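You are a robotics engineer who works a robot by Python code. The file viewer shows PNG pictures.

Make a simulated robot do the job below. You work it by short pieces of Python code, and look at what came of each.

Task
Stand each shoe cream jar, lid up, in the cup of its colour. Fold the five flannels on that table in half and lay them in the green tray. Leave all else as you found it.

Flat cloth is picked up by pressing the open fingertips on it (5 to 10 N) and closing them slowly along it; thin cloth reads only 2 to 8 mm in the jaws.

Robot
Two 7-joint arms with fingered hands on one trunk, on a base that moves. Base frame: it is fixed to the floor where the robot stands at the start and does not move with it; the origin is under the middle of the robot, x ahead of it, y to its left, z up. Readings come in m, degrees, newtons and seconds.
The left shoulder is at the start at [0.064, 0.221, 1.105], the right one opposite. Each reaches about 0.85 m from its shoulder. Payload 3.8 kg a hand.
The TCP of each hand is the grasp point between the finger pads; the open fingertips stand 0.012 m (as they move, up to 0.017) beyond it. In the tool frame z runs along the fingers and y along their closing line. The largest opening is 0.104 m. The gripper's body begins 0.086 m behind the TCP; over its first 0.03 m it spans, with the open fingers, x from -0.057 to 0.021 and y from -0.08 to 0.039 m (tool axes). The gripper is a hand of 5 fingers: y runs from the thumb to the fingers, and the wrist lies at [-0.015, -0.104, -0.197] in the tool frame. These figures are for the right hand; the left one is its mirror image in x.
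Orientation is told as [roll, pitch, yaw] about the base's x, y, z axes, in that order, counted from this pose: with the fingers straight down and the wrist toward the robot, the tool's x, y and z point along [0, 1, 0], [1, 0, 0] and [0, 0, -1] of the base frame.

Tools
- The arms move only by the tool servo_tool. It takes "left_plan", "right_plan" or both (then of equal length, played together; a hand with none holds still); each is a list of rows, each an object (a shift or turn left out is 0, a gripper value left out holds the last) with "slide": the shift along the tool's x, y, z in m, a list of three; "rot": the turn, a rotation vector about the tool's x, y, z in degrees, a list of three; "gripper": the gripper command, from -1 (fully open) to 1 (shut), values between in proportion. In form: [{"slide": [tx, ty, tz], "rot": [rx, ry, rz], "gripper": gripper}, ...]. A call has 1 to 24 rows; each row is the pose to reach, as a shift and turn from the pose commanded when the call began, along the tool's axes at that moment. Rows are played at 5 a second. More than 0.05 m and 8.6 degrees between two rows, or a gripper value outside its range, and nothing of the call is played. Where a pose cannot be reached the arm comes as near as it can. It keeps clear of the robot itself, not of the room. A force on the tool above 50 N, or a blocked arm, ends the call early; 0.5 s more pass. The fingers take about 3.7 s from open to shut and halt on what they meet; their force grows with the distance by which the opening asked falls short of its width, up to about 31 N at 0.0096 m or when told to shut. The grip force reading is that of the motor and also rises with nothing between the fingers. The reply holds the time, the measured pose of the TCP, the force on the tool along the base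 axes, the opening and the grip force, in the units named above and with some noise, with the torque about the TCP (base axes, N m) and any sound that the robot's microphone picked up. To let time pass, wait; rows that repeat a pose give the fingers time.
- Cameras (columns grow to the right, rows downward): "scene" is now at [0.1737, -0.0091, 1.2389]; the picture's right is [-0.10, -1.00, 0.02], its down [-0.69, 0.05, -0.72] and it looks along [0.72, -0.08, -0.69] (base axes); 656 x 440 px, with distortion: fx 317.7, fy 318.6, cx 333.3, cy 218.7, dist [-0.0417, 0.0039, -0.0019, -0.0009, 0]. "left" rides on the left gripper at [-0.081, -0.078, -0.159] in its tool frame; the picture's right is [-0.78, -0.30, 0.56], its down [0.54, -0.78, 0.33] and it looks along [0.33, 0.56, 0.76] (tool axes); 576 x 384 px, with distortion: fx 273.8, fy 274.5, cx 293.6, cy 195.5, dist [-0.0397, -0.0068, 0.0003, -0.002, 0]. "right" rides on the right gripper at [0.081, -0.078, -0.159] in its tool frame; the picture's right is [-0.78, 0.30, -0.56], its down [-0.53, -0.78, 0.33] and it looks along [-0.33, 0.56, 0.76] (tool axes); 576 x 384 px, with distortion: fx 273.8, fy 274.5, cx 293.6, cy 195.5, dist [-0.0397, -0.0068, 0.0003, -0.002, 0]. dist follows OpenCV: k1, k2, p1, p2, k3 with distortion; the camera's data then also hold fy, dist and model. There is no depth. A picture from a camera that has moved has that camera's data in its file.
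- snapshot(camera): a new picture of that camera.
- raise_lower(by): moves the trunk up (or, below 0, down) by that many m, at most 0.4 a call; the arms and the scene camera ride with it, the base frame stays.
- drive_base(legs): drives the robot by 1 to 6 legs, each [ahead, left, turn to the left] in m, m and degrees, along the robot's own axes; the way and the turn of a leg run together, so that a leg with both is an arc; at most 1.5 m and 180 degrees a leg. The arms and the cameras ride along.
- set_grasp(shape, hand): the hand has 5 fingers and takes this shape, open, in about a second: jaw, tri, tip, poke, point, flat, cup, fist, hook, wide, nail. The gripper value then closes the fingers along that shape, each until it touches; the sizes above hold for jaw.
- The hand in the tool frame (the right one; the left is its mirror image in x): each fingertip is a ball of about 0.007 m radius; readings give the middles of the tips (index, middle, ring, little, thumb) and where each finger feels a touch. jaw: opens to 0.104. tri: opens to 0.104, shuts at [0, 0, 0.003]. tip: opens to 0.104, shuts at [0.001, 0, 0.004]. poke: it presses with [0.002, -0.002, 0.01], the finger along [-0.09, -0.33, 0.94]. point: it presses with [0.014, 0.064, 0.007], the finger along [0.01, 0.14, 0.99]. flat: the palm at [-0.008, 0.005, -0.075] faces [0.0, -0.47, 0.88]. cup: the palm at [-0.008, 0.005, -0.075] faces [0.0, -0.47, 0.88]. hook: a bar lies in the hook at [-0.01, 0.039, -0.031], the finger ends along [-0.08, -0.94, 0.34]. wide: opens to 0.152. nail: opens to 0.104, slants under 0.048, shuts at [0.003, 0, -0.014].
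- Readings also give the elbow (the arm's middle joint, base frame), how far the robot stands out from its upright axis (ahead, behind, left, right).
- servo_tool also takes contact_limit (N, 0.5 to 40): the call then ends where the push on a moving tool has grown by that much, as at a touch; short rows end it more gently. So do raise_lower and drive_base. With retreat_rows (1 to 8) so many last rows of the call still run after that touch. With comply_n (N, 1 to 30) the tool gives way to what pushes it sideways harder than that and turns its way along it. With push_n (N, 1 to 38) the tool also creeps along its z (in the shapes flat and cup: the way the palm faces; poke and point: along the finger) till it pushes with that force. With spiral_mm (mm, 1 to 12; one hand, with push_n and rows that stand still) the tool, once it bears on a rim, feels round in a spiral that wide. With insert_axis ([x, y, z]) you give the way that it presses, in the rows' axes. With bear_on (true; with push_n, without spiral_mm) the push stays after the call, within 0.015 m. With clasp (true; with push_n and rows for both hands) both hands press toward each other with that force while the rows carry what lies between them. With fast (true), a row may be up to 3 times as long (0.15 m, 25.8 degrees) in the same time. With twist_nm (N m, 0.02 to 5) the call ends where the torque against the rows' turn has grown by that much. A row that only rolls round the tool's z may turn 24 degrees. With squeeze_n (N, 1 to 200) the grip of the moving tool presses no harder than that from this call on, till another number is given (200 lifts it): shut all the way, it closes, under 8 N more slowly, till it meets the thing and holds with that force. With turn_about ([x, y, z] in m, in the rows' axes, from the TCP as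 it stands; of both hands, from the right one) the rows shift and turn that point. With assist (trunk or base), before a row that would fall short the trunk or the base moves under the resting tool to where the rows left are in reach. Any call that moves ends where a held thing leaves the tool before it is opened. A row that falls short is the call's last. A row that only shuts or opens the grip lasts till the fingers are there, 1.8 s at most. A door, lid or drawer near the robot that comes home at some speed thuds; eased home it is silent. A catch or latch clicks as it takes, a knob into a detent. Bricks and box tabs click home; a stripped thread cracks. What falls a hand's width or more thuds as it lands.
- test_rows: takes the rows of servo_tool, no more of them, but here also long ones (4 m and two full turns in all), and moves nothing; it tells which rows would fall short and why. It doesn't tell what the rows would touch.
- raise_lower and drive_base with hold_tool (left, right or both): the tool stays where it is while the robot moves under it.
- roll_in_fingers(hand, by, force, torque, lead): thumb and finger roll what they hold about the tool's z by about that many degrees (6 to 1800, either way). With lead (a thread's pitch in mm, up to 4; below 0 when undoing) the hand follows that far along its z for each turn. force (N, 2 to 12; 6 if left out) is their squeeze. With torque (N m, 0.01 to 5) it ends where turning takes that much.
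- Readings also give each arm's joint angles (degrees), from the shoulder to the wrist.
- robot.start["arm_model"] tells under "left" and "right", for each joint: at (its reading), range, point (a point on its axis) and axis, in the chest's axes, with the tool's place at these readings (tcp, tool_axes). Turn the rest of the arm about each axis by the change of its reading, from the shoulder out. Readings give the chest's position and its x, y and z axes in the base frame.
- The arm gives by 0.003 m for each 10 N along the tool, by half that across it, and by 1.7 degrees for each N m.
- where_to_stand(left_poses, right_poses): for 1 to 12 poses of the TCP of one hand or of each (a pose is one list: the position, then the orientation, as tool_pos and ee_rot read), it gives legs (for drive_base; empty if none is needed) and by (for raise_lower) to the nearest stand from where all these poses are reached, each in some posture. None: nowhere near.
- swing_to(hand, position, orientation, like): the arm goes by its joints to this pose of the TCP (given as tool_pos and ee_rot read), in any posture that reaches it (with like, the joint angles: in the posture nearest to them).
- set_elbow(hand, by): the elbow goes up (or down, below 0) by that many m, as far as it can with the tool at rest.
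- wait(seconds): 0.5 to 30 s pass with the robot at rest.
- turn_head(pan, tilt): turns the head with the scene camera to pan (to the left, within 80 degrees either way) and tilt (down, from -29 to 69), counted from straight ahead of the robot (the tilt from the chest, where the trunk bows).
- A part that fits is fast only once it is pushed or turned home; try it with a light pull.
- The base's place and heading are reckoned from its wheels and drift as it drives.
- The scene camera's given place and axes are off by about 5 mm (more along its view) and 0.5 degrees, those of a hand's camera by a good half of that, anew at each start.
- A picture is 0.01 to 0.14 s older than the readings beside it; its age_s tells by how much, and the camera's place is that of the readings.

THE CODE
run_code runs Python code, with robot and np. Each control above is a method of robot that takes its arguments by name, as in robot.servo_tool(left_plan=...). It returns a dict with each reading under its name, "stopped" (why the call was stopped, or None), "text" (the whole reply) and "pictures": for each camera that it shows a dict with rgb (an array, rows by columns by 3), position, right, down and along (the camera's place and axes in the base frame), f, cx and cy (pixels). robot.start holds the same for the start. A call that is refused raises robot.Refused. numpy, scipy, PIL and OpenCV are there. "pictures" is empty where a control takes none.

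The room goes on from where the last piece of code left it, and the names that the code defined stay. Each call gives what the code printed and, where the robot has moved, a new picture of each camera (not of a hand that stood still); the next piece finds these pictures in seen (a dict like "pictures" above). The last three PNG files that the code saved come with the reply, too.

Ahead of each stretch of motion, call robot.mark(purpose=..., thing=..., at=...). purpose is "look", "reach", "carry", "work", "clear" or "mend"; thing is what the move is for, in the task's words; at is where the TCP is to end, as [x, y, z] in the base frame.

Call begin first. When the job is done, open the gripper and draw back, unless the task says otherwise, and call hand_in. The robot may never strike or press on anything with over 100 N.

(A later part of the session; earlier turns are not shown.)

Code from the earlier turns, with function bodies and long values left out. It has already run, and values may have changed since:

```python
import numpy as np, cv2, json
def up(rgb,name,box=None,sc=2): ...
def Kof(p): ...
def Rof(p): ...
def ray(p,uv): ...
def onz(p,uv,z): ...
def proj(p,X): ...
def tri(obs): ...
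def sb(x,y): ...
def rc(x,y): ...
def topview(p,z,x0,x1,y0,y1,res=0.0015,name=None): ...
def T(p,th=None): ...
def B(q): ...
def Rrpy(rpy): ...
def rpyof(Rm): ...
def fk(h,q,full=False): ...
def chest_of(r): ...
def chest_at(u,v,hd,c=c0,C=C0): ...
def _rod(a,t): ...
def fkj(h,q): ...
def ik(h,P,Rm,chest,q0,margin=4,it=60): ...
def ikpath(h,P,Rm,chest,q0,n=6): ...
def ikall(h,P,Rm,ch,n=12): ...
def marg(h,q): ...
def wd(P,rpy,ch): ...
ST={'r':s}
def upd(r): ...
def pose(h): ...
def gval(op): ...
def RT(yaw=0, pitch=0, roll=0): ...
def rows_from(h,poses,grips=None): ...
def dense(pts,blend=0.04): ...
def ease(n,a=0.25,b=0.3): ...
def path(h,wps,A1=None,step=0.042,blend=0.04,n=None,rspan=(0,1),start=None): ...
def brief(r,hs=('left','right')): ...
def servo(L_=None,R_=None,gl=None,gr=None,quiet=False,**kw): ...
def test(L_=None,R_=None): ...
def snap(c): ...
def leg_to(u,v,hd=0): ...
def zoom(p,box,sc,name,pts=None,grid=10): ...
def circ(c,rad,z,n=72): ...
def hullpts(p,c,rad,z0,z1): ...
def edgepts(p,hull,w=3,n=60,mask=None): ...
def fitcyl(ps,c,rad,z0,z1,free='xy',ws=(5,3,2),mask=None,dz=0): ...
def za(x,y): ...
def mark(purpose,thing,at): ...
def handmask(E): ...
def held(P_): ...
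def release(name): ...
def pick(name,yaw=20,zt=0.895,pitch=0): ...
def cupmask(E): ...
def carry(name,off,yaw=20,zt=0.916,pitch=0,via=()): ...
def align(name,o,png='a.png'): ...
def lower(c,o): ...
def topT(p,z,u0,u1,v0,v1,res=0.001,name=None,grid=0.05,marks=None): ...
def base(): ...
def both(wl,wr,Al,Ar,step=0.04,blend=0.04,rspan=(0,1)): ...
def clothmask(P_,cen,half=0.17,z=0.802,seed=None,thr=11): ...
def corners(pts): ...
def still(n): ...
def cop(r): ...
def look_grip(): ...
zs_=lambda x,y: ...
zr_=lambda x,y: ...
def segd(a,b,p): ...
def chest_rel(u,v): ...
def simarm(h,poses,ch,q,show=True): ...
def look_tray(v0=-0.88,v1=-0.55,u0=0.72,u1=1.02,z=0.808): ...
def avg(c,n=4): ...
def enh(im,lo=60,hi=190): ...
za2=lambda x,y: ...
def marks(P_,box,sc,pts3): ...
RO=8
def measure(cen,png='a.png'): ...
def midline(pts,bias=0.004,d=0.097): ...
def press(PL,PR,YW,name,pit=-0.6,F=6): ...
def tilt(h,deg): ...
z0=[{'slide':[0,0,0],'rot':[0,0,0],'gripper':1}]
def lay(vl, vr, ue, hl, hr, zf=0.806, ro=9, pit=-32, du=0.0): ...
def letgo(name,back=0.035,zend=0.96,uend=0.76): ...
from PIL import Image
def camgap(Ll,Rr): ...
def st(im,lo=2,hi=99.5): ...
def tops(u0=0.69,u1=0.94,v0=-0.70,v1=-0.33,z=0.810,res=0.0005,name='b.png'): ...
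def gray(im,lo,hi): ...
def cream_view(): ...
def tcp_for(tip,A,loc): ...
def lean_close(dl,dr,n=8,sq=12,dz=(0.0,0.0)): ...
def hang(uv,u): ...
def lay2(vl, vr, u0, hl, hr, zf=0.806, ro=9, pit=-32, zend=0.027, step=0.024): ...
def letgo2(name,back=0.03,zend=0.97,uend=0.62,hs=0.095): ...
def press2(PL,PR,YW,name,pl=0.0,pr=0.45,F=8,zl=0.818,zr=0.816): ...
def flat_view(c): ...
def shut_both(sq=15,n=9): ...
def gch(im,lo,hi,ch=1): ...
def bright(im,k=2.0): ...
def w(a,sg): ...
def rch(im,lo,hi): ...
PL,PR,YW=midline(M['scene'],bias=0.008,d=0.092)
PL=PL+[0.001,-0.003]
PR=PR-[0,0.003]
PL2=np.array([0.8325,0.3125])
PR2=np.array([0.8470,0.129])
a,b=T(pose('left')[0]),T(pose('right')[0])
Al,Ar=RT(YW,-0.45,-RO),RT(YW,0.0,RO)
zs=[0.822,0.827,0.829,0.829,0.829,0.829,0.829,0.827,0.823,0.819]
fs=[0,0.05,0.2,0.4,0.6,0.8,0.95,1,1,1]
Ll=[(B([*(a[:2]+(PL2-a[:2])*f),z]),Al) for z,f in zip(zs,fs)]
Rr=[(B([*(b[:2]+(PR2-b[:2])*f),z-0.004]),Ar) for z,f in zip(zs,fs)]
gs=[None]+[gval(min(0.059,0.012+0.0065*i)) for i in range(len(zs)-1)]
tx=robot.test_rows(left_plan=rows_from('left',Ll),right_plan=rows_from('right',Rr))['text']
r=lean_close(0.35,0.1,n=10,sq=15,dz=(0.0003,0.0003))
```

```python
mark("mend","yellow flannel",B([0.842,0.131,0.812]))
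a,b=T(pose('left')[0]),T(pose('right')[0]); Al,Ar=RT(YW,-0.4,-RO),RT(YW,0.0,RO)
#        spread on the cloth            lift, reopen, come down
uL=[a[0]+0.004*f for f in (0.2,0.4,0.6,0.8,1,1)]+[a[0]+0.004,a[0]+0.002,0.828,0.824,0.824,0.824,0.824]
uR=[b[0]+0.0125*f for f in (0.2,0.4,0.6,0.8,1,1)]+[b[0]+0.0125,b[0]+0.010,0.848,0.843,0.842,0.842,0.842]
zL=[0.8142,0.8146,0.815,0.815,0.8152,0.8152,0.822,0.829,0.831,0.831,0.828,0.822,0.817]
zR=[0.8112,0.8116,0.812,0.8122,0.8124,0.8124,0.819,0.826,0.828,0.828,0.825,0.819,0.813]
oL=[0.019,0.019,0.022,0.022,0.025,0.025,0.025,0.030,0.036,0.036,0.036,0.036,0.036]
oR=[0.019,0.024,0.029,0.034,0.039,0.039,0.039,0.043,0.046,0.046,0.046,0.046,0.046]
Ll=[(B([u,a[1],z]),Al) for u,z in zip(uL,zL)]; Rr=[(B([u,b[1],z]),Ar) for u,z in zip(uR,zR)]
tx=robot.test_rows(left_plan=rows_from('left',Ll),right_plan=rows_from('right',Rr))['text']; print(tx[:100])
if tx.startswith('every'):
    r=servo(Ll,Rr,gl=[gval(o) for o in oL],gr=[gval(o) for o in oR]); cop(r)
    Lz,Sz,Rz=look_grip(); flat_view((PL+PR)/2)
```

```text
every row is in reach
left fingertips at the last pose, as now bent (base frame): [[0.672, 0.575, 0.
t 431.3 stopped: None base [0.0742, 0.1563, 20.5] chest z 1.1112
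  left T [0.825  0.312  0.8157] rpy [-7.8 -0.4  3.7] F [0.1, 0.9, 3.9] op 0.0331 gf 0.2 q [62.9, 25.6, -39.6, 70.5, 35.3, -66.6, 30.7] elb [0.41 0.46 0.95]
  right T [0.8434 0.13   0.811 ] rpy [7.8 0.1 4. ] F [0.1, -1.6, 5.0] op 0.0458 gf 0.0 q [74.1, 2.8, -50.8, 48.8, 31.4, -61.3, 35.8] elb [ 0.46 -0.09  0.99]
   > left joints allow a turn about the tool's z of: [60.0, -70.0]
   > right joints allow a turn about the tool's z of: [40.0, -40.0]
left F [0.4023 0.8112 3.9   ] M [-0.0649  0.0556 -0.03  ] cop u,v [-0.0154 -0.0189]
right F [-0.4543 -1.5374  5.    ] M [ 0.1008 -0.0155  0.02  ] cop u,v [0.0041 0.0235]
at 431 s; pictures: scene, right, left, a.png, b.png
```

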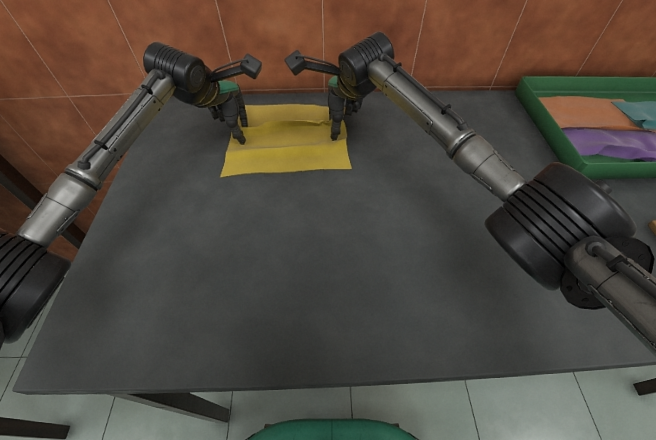

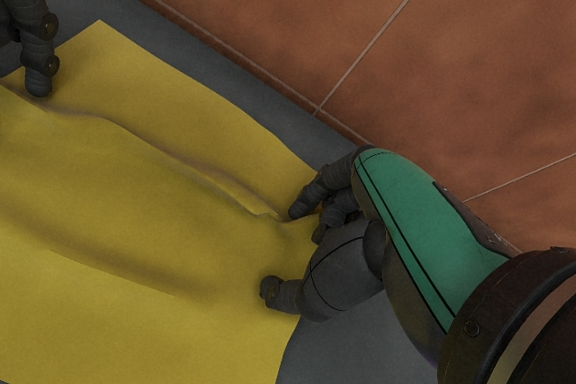

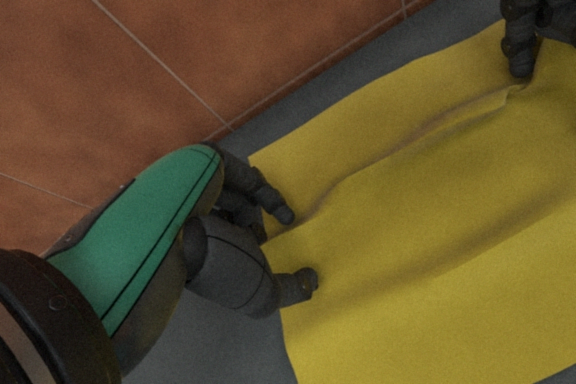

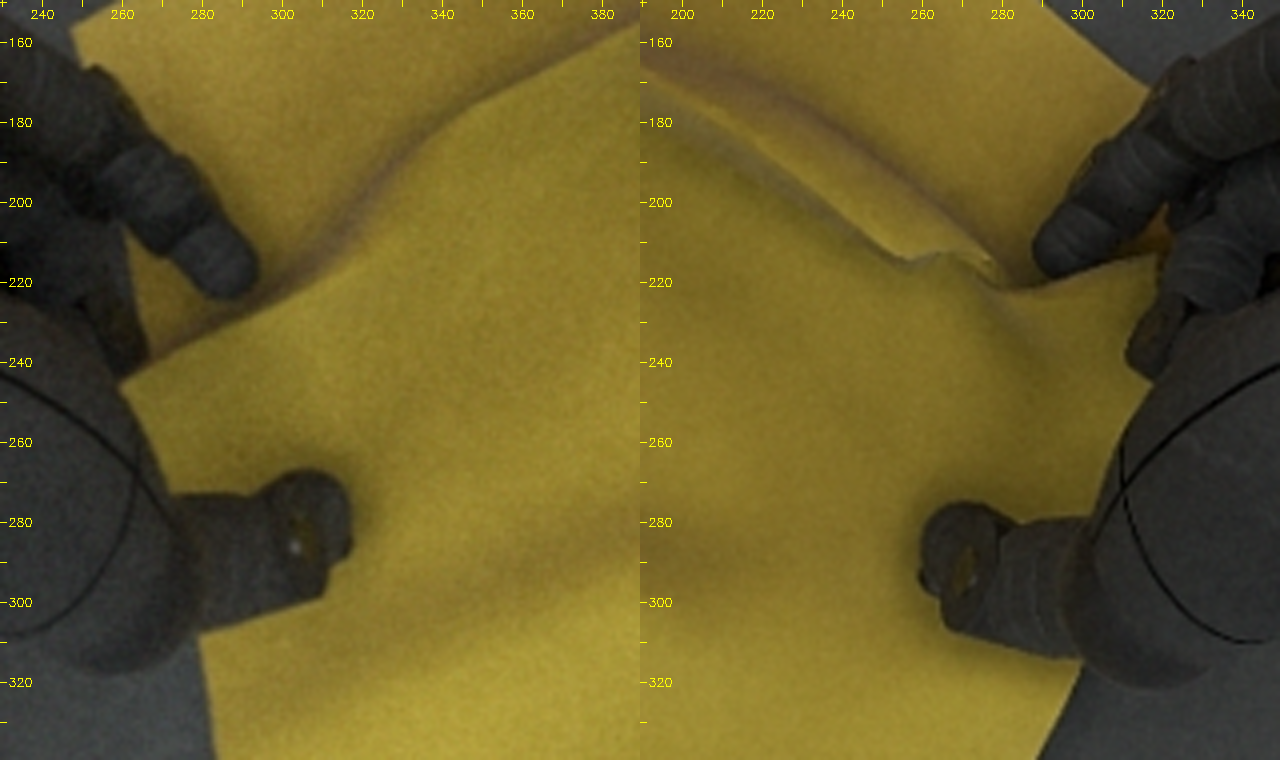

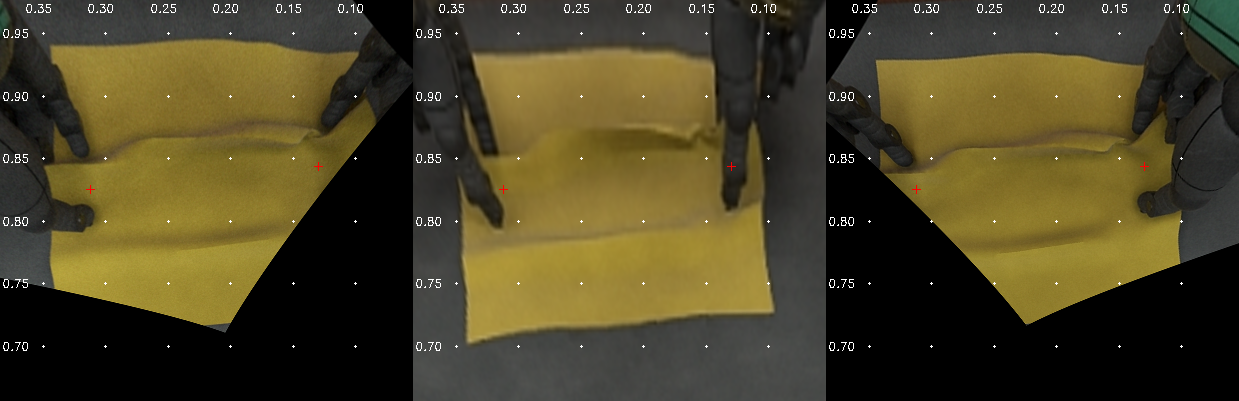

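```python
import inspect
print('z0',z0)
Lz,Sz,Rz=look_grip()
brief(ST['r'])
```

```text
z0 [{'slide': [0, 0, 0], 'rot': [0, 0, 0], 'gripper': 1}]
t 431.3 stopped: None base [0.0742, 0.1563, 20.5] chest z 1.1112
  left T [0.825  0.312  0.8157] rpy [-7.8 -0.4  3.7] F [0.1, 0.9, 3.9] op 0.0331 gf 0.2 q [62.9, 25.6, -39.6, 70.5, 35.3, -66.6, 30.7] elb [0.41 0.46 0.95]
  right T [0.8434 0.13   0.811 ] rpy [7.8 0.1 4. ] F [0.1, -1.6, 5.0] op 0.0458 gf 0.0 q [74.1, 2.8, -50.8, 48.8, 31.4, -61.3, 35.8] elb [ 0.46 -0.09  0.99]
   > left joints allow a turn about the tool's z of: [60.0, -70.0]
   > right joints allow a turn about the tool's z of: [40.0, -40.0]
at 431 s; pictures: a.png
```

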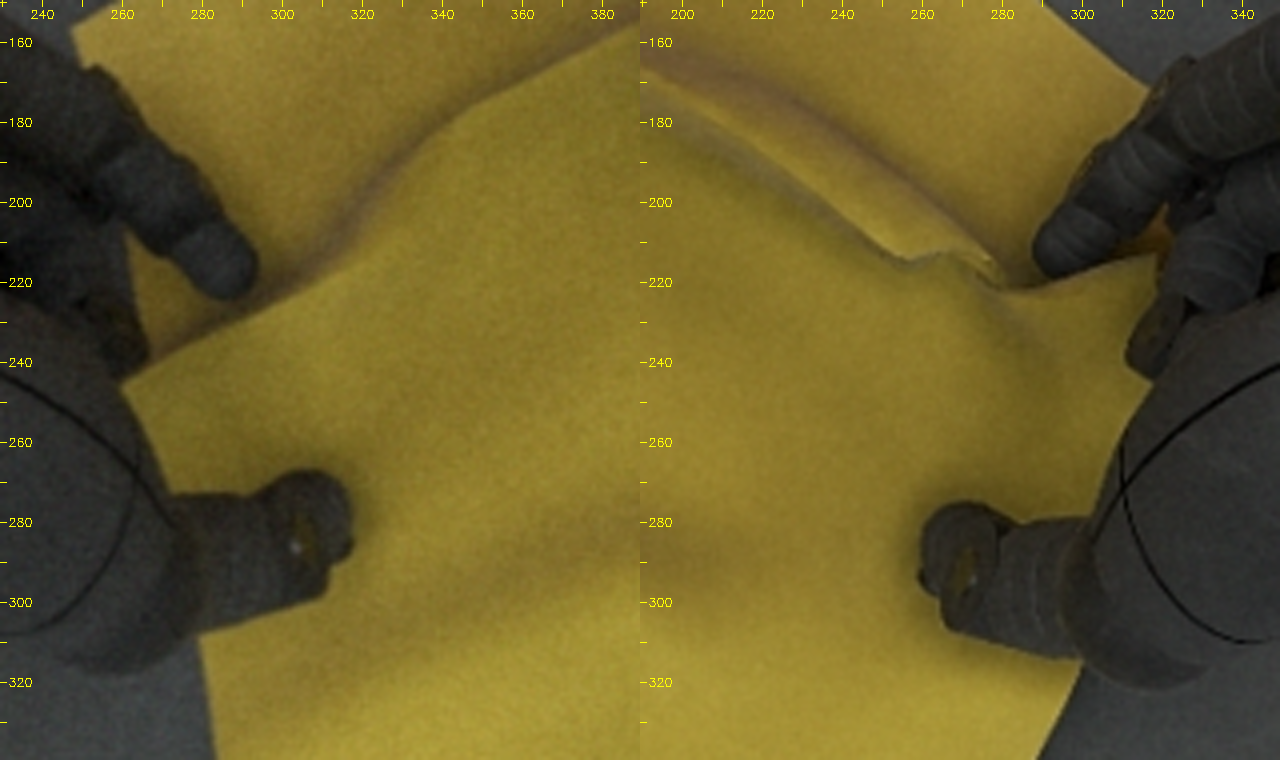

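```python
flat_view((0.82,0.225))
Image.fromarray(np.hstack([cv2.resize(Sz['rgb'],(984,660))])).save('c.png')
Image.fromarray(np.hstack([Lz['rgb'],Rz['rgb']])).save('a.png')
print(ST['r']['text'])
```

```text
clock: 431.3
left_tool_pos: [0.6682, 0.5758, 0.8157]
left_ee_rot: [-7.8, -0.4, 23.7]
left_force: [0.1, 0.9, 3.9]
left_ft_torque: [-0.08, 0.03, -0.03]
left_opening: 0.0331
left_finger_force: 0.2
left_shape: tip
left_fingertips: [[0.0, 0.0248, 0.0038], [0.0089, -0.0049, -0.047], [0.0252, -0.0078, -0.055], [0.0354, -0.0081, -0.0607], [-0.0001, -0.0262, 0.0028]]
left_joint angles: [62.9, 25.6, -39.6, 70.5, 35.3, -66.6, 30.7]
left_elbow: [0.2301, 0.5691, 0.954]
right_tool_pos: [0.7478, 0.4111, 0.811]
right_ee_rot: [7.8, 0.1, 24.0]
right_force: [0.1, -1.6, 5.0]
right_ft_torque: [0.1, 0.02, 0.02]
right_opening: 0.0458
right_finger_force: 0.0
right_shape: tip
right_fingertips: [[-0.0003, 0.0299, 0.0046], [-0.0087, -0.0039, -0.0468], [-0.0247, -0.0071, -0.0551], [-0.0363, -0.008, -0.0618], [-0.0001, -0.0305, 0.0039]]
right_joint angles: [74.1, 2.8, -50.8, 48.8, 31.4, -61.3, 35.8]
right_elbow: [0.4622, 0.0768, 0.9881]
left joints allow a turn about the tool's z of: [60.0, -70.0]
right joints allow a turn about the tool's z of: [40.0, -40.0]
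trunk travel left (down, up): [-0.186, 0.27]
robot x, y, heading: [0.0742, 0.1563, 20.5]
stands out: [0.77, 0.36, 0.41, 0.36]
chest position: [0.0968, 0.1657, 1.1112]
chest axes: [[0.9182, 0.3477, -0.1898], [-0.3542, 0.9352, 0.0001], [0.1776, 0.0671, 0.9818]]
head pan, tilt: [0.0, 42.0]
at 431 s; pictures: b.png, c.png, a.png
```

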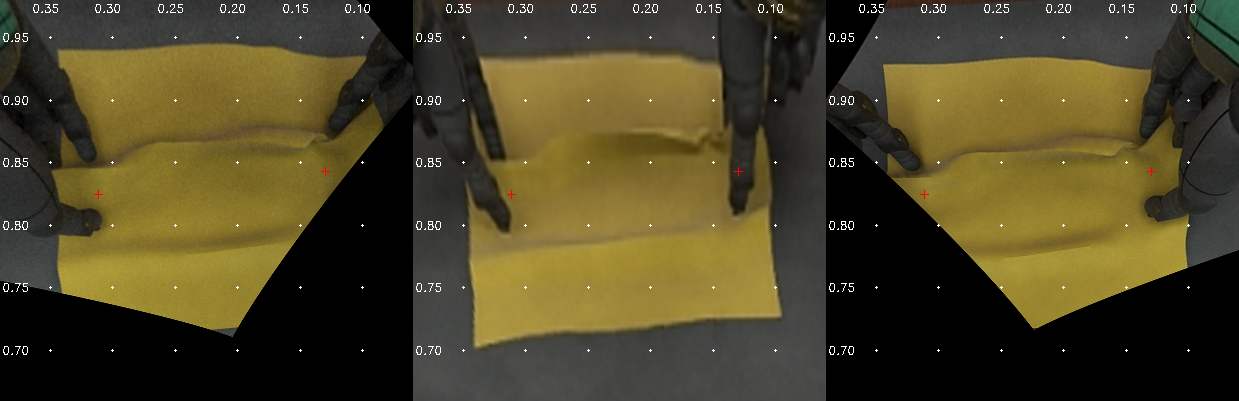

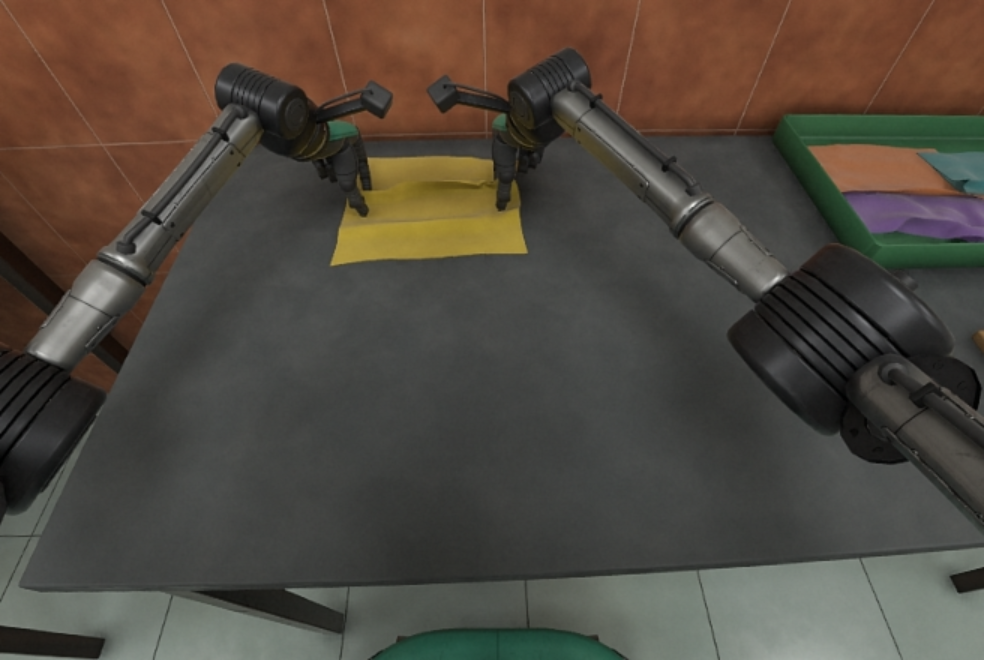

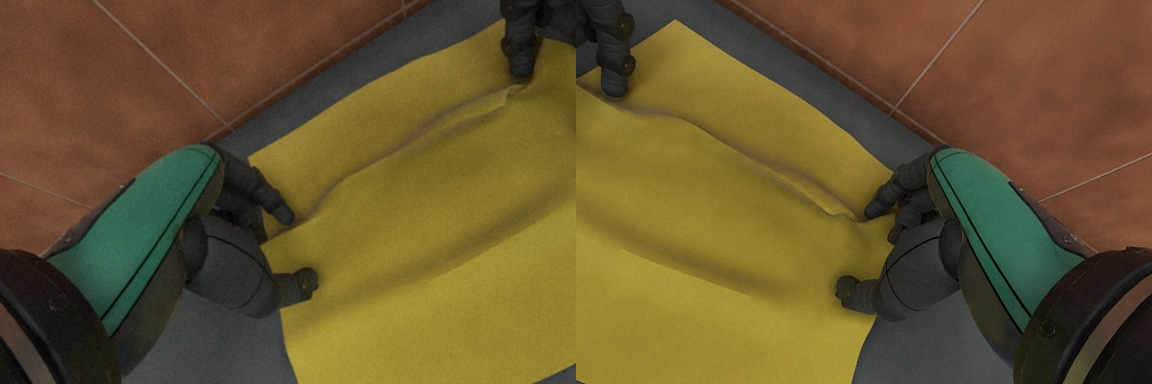

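```python
mark("work","yellow flannel",pose('right')[0])
r=lean_close(-0.3,-0.4,n=10,sq=15,dz=(0.0008,0.0005))
hs=[h for h in ('left','right') if r[h+'_finger_force']<8]
if hs:
    r=upd(robot.servo_tool(**{h+'_plan':z0*5 for h in hs},squeeze_n=15)); brief(r); cop(r)
Lz,Sz,Rz=look_grip(); flat_view((0.82,0.225))
```

```text
t 433.9 stopped: None base [0.0742, 0.1562, 20.5] chest z 1.1109
  left T [0.824  0.3109 0.8143] rpy [-8.  -0.4  4. ] F [-2.2, -2.0, 4.0] op 0.0041 gf 15.2 q [62.6, 25.6, -39.6, 70.8, 35.0, -66.7, 31.2] elb [0.41 0.46 0.95]
  right T [0.8426 0.1298 0.81  ] rpy [7.9 0.  4. ] F [1.3, -0.7, 3.4] op 0.0197 gf 15.2 q [73.9, 3.0, -50.8, 49.2, 31.3, -61.4, 35.9] elb [ 0.46 -0.09  0.99]
   > left joints allow a turn about the tool's z of: [60.0, -70.0]
   > right joints allow a turn about the tool's z of: [40.0, -40.0]
left F [-2.7521 -1.1251  4.    ] M [0.0095 0.1136 0.05  ] cop u,v [-0.0208  0.0055]
right F [ 0.9814 -1.1031  3.4   ] M [0.1111 0.0127 0.04  ] cop u,v [-0.0069  0.0362]
at 434 s; pictures: scene, right, left, a.png, b.png
```

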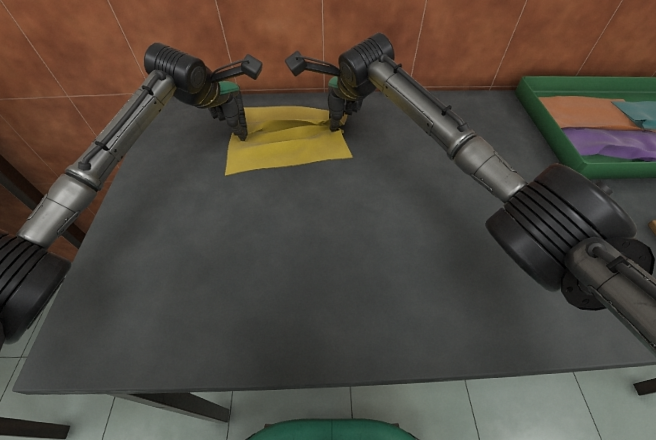

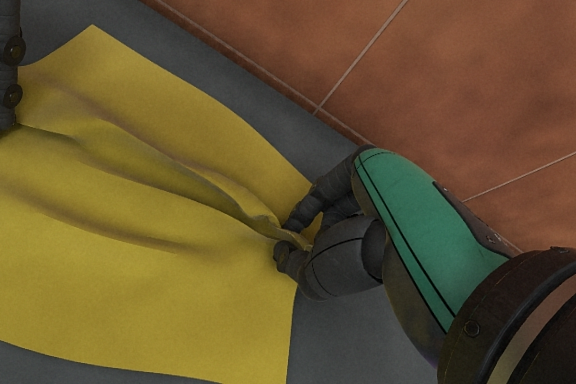

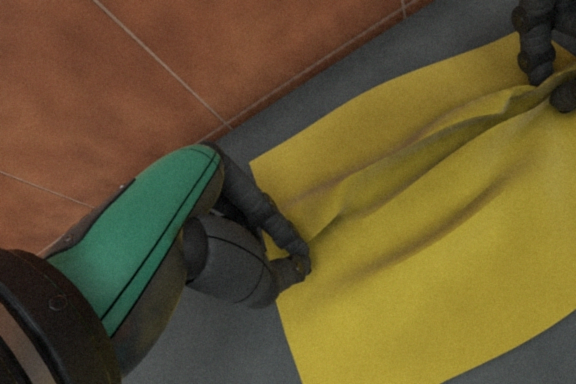

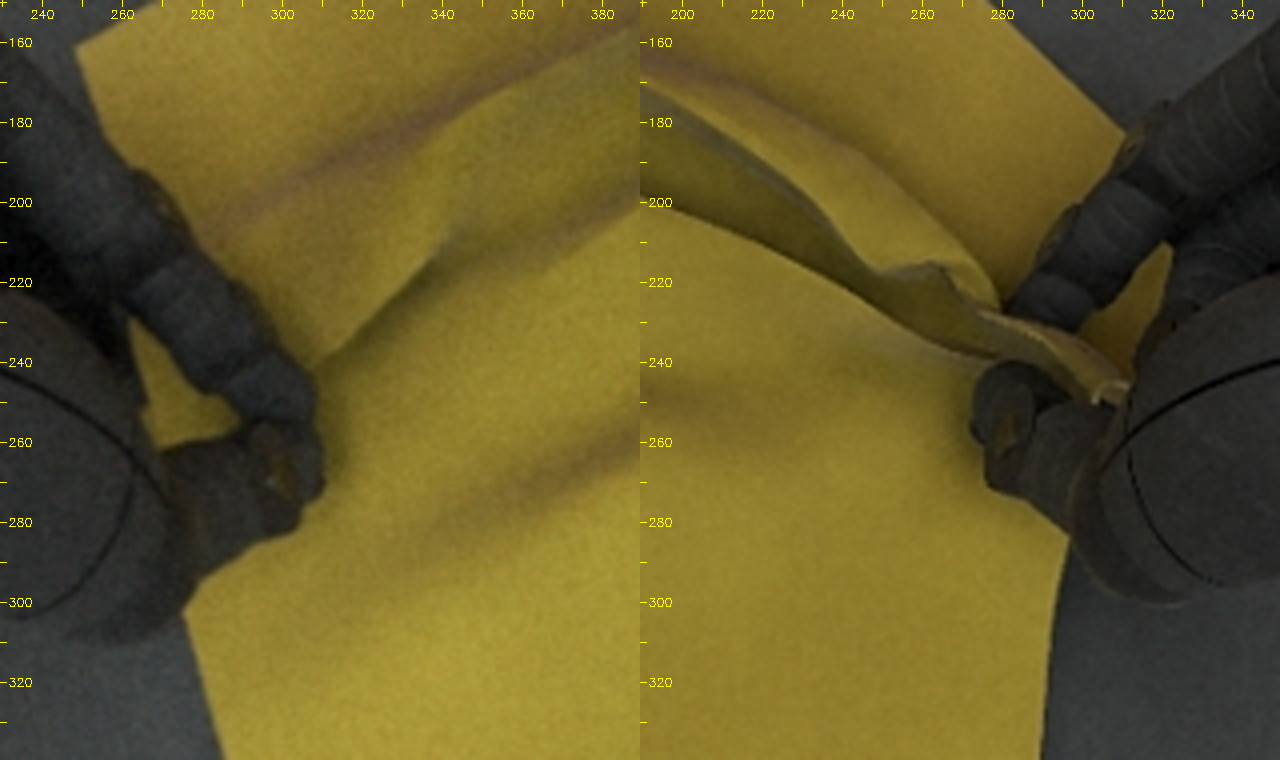

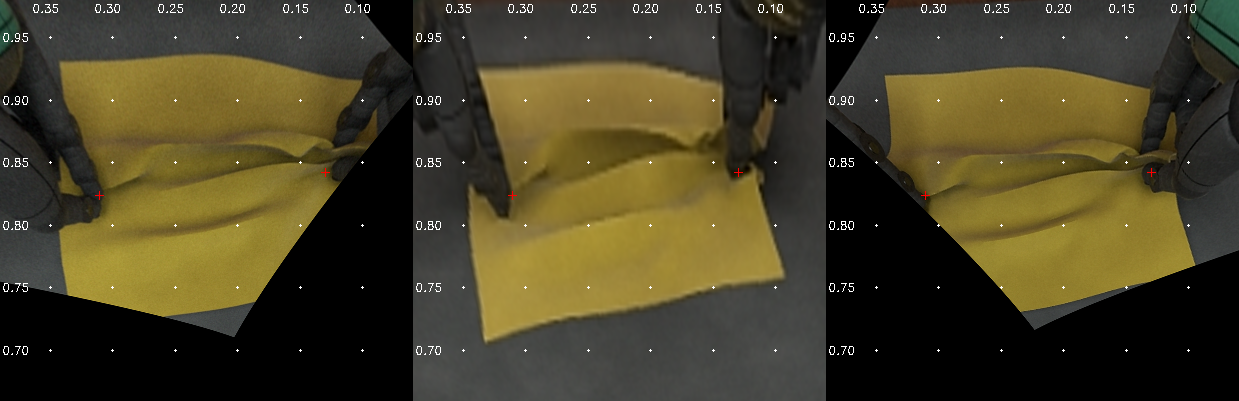

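```python
print(ST['r']['left_fingertips'],ST['r']['right_fingertips'])
La=avg('left',5); Sa=avg('scene',5); Ra=avg('right',5)
Image.fromarray(np.hstack([st(zoom(La,(260,200,350,300),7,None)),st(zoom(Sa,(215,100,285,170),10,None))])).save('a.png')
Image.fromarray(np.hstack([st(zoom(Ra,(0,70,120,190),6,None)),st(zoom(Ra,(230,190,330,310),6,None))])).save('b.png')
```

```text
[[-0.004, -0.0059, 0.001], [0.0091, -0.004, -0.054], [0.025, -0.0077, -0.0622], [0.0362, -0.008, -0.0667], [0.0002, -0.015, 0.0013]] [[0.002, 0.0104, 0.0024], [-0.0089, -0.004, -0.0501], [-0.0232, -0.007, -0.0571], [-0.0357, -0.0083, -0.0644], [0.0002, -0.0068, -0.0004]]
at 434 s; pictures: a.png, b.png
```

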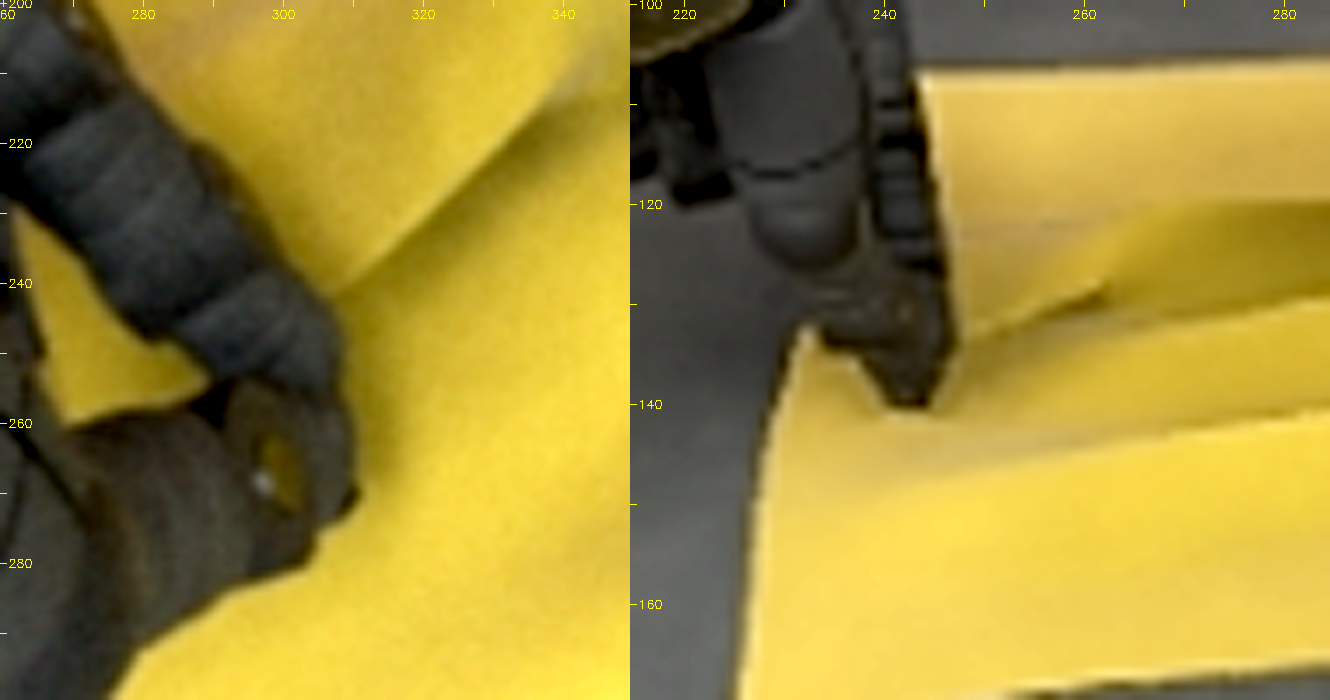

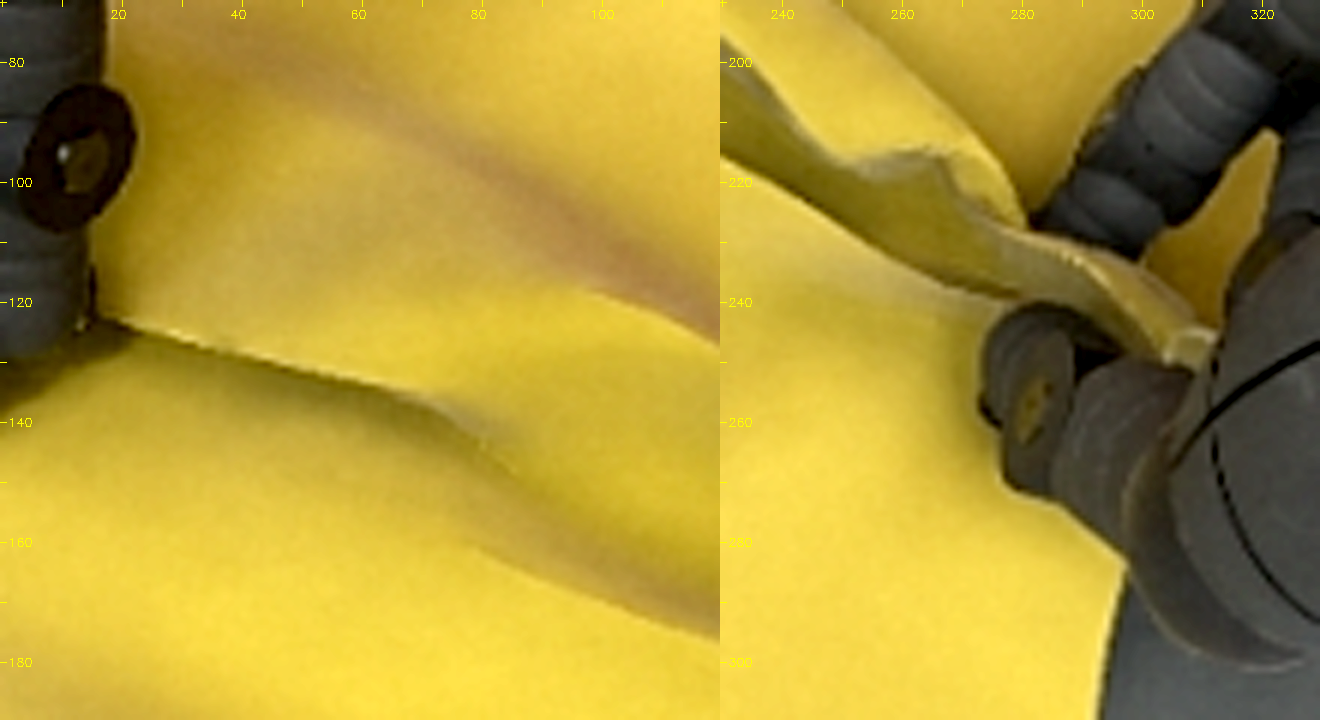

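```python
pl_=pose('left'); a=T(pl_[0])
tgt=[0.831,0.311,0.826]
mark("mend","yellow flannel",B([0.831,0.311,0.813]))
A=RT(YW,0.0,-RO)
L_=[(B(a+[0,0,0.006]),A),(B(a+[0.002,0,0.012]),A),(B([0.829,0.311,0.828]),A)]+[(B(tgt),A)]*6
G=gval(0.060)
r=servo(L_,None,gl=[None]+[G]*8)
Lz,Sz,Rz=look_grip(); flat_view((0.82,0.225)); print(r['left_fingertips'])
```

```text
t 436.8 stopped: None base [0.0742, 0.1563, 20.5] chest z 1.1108
  left T [0.8318 0.3113 0.8227] rpy [-7.9  0.   3.9] F [0.6, 0.3, -0.6] op 0.0629 gf 0.1 q [64.7, 24.4, -39.4, 68.2, 35.5, -67.2, 30.0] elb [0.42 0.45 0.96]
   > left joints allow a turn about the tool's z of: [60.0, -70.0]
[[-0.0001, 0.0367, 0.0046], [0.0097, -0.0041, -0.0472], [0.0249, -0.0064, -0.0548], [0.0361, -0.0077, -0.0621], [-0.0004, -0.0383, 0.0027]]
at 437 s; pictures: scene, right, left, a.png, b.png
```

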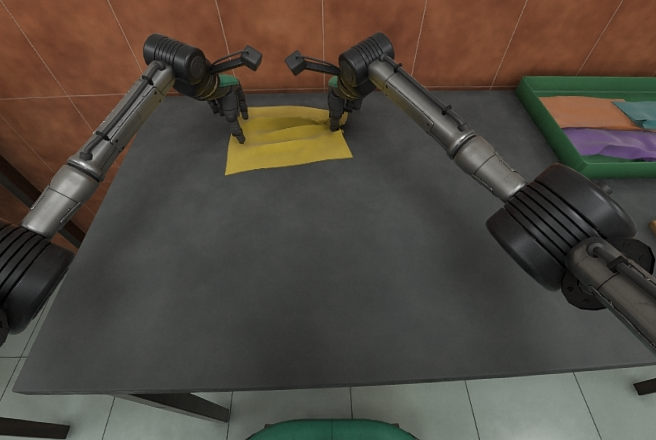

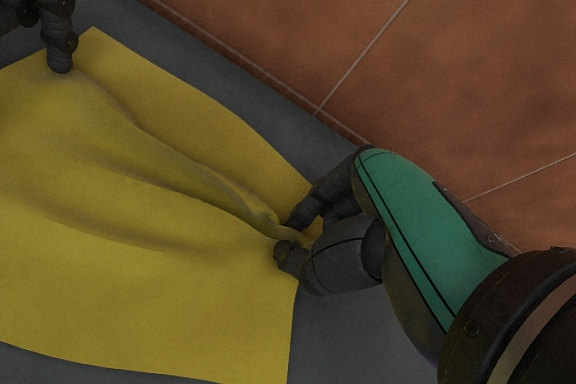

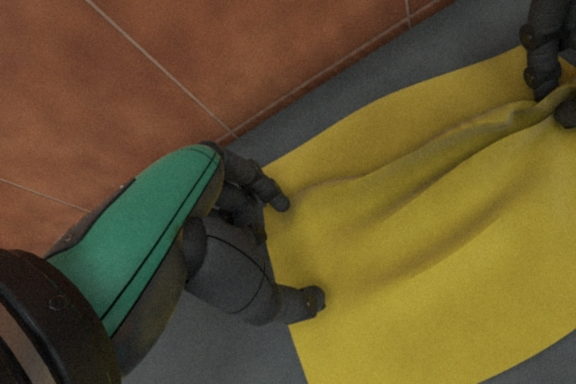

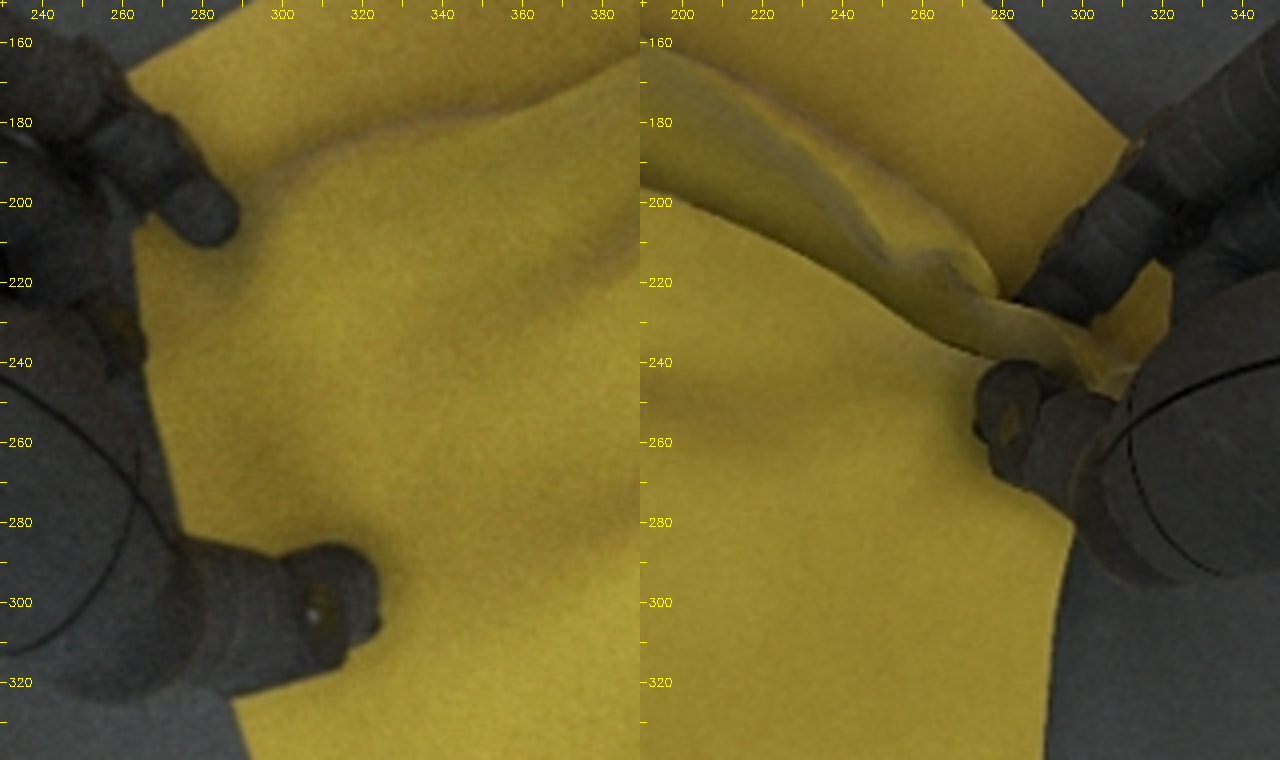

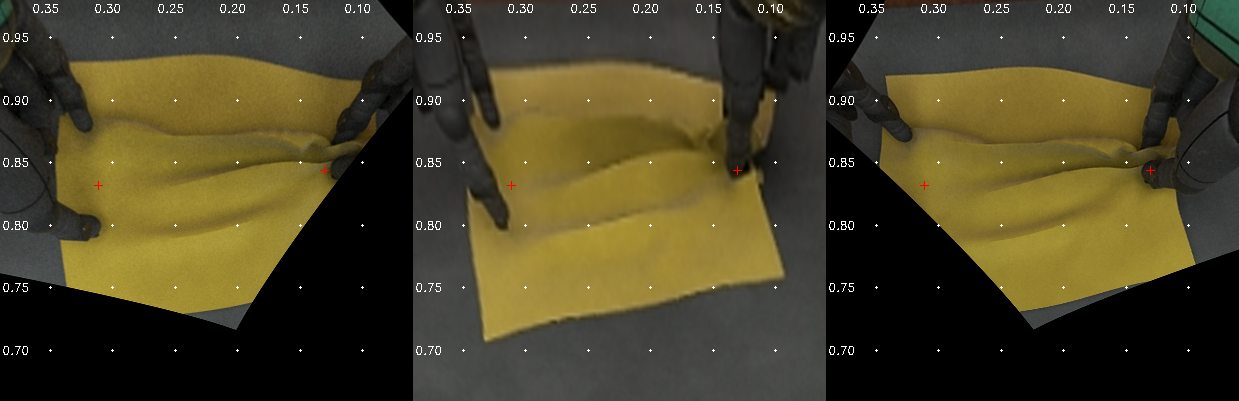

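```python
p,A=pose('left')
L_=[(B([0.8315,0.311,0.819]),A)]*6
r=servo(L_,None,push_n=8); cop(r)
Lz,Sz,Rz=look_grip(); flat_view((0.82,0.225)); print(r['left_fingertips'],r['right_fingertips'],r['right_opening'],r['right_finger_force'])
```

```text
t 438.5 stopped: None base [0.0742, 0.1563, 20.5] chest z 1.1109
  left T [0.833  0.3099 0.8158] rpy [-8.  -0.7  4. ] F [2.2, 1.3, 7.3] op 0.0493 gf 1.8 q [63.9, 24.2, -39.5, 67.9, 34.8, -65.7, 30.2] elb [0.42 0.45 0.96]
   > left joints allow a turn about the tool's z of: [60.0, -70.0]
left F [2.5123 0.4675 7.3   ] M [-0.0025  0.0222 -0.01  ] cop u,v [-0.0068 -0.0011]
right F [ 0.6488 -0.556   5.2   ] M [0.112  0.0443 0.05  ] cop u,v [-0.0099  0.0227]
[[-0.0001, 0.0309, 0.0033], [0.0081, -0.0035, -0.0536], [0.0251, -0.0057, -0.0608], [0.0362, -0.0073, -0.067], [-0.0005, -0.0317, 0.0023]] [[0.0003, 0.0115, 0.0012], [-0.0082, -0.0026, -0.059], [-0.0248, -0.0039, -0.0647], [-0.0372, -0.0066, -0.0709], [0.0002, -0.0046, 0.001]] 0.0128 15.0
at 439 s; pictures: scene, left, a.png, b.png
```

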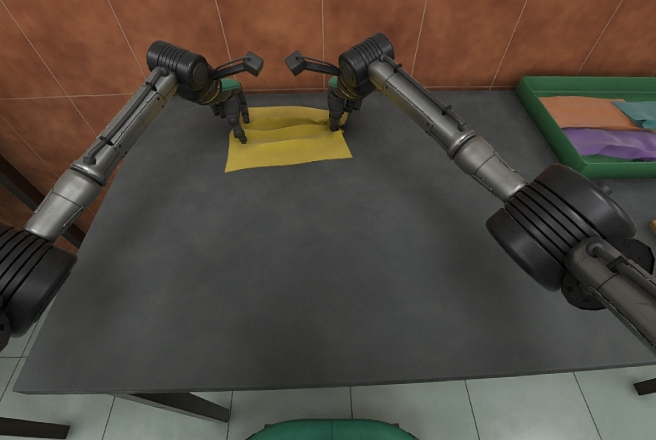

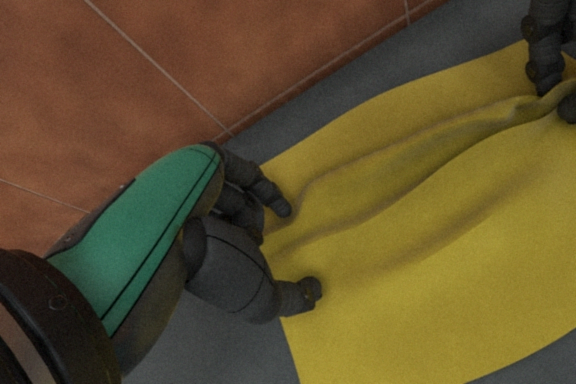

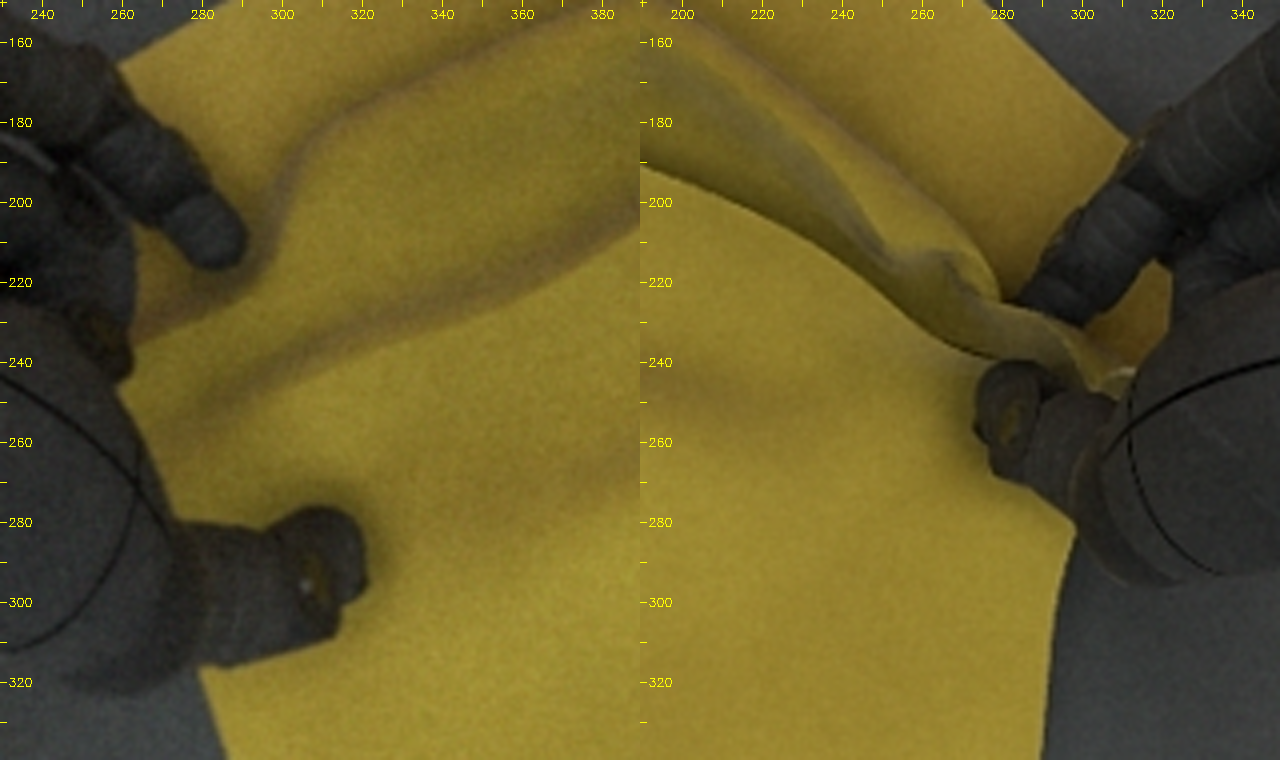

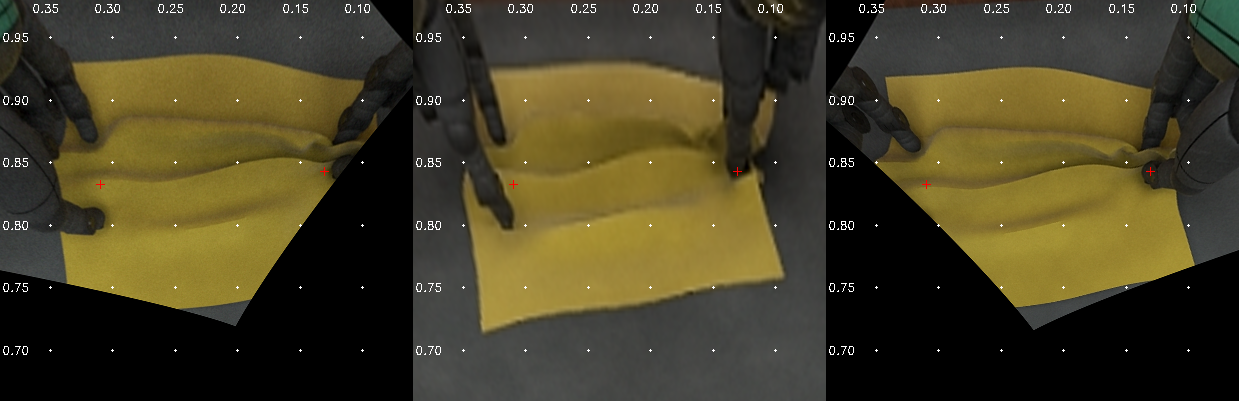

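```python
A=pose('left')[1]
row={'slide':[float(x) for x in A.T@np.array([0,0,-0.0006])],'rot':[0,0,0],'gripper':1}
r=upd(robot.servo_tool(left_plan=[row]*10,squeeze_n=15))
if r['left_finger_force']<8:
    print(r['stopped'],r['left_opening']); r=upd(robot.servo_tool(left_plan=z0*5,squeeze_n=15))
brief(r); cop(r)
Lz,Sz,Rz=look_grip(); flat_view((0.82,0.225)); print(r['left_fingertips'],r['right_fingertips'])
```

```text
t 441.0 stopped: None base [0.0742, 0.1563, 20.5] chest z 1.1109
  left T [0.8328 0.3096 0.8154] rpy [-8.1 -0.6  3.9] F [1.9, 1.8, 8.0] op 0.0107 gf 15.2 q [63.9, 24.1, -39.4, 67.8, 34.9, -65.7, 30.1] elb [0.42 0.45 0.96]
  right T [0.8433 0.1305 0.8111] rpy [ 7.9 -0.2  4. ] F [0.9, -0.3, 5.1] op 0.0128 gf 14.6 q [73.9, 3.0, -50.8, 49.3, 31.2, -61.2, 36.0] elb [ 0.46 -0.09  0.99]
   > left joints allow a turn about the tool's z of: [60.0, -70.0]
left F [2.4018 1.04   8.    ] M [-0.0401  0.0359 -0.01  ] cop u,v [-0.0078 -0.0064]
right F [ 0.7427 -0.5902  5.1   ] M [0.1214 0.0409 0.05  ] cop u,v [-0.0096  0.0251]
[[-0.0012, 0.0074, 0.0035], [0.0085, -0.0015, -0.0581], [0.0238, -0.0045, -0.0654], [0.0367, -0.0048, -0.0707], [0.0001, -0.0094, 0.0009]] [[0.0003, 0.0115, 0.0012], [-0.0082, -0.0026, -0.059], [-0.0248, -0.0039, -0.0647], [-0.0372, -0.0066, -0.0709], [0.0002, -0.0046, 0.001]]
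at 441 s; pictures: scene, left, a.png, b.png
```

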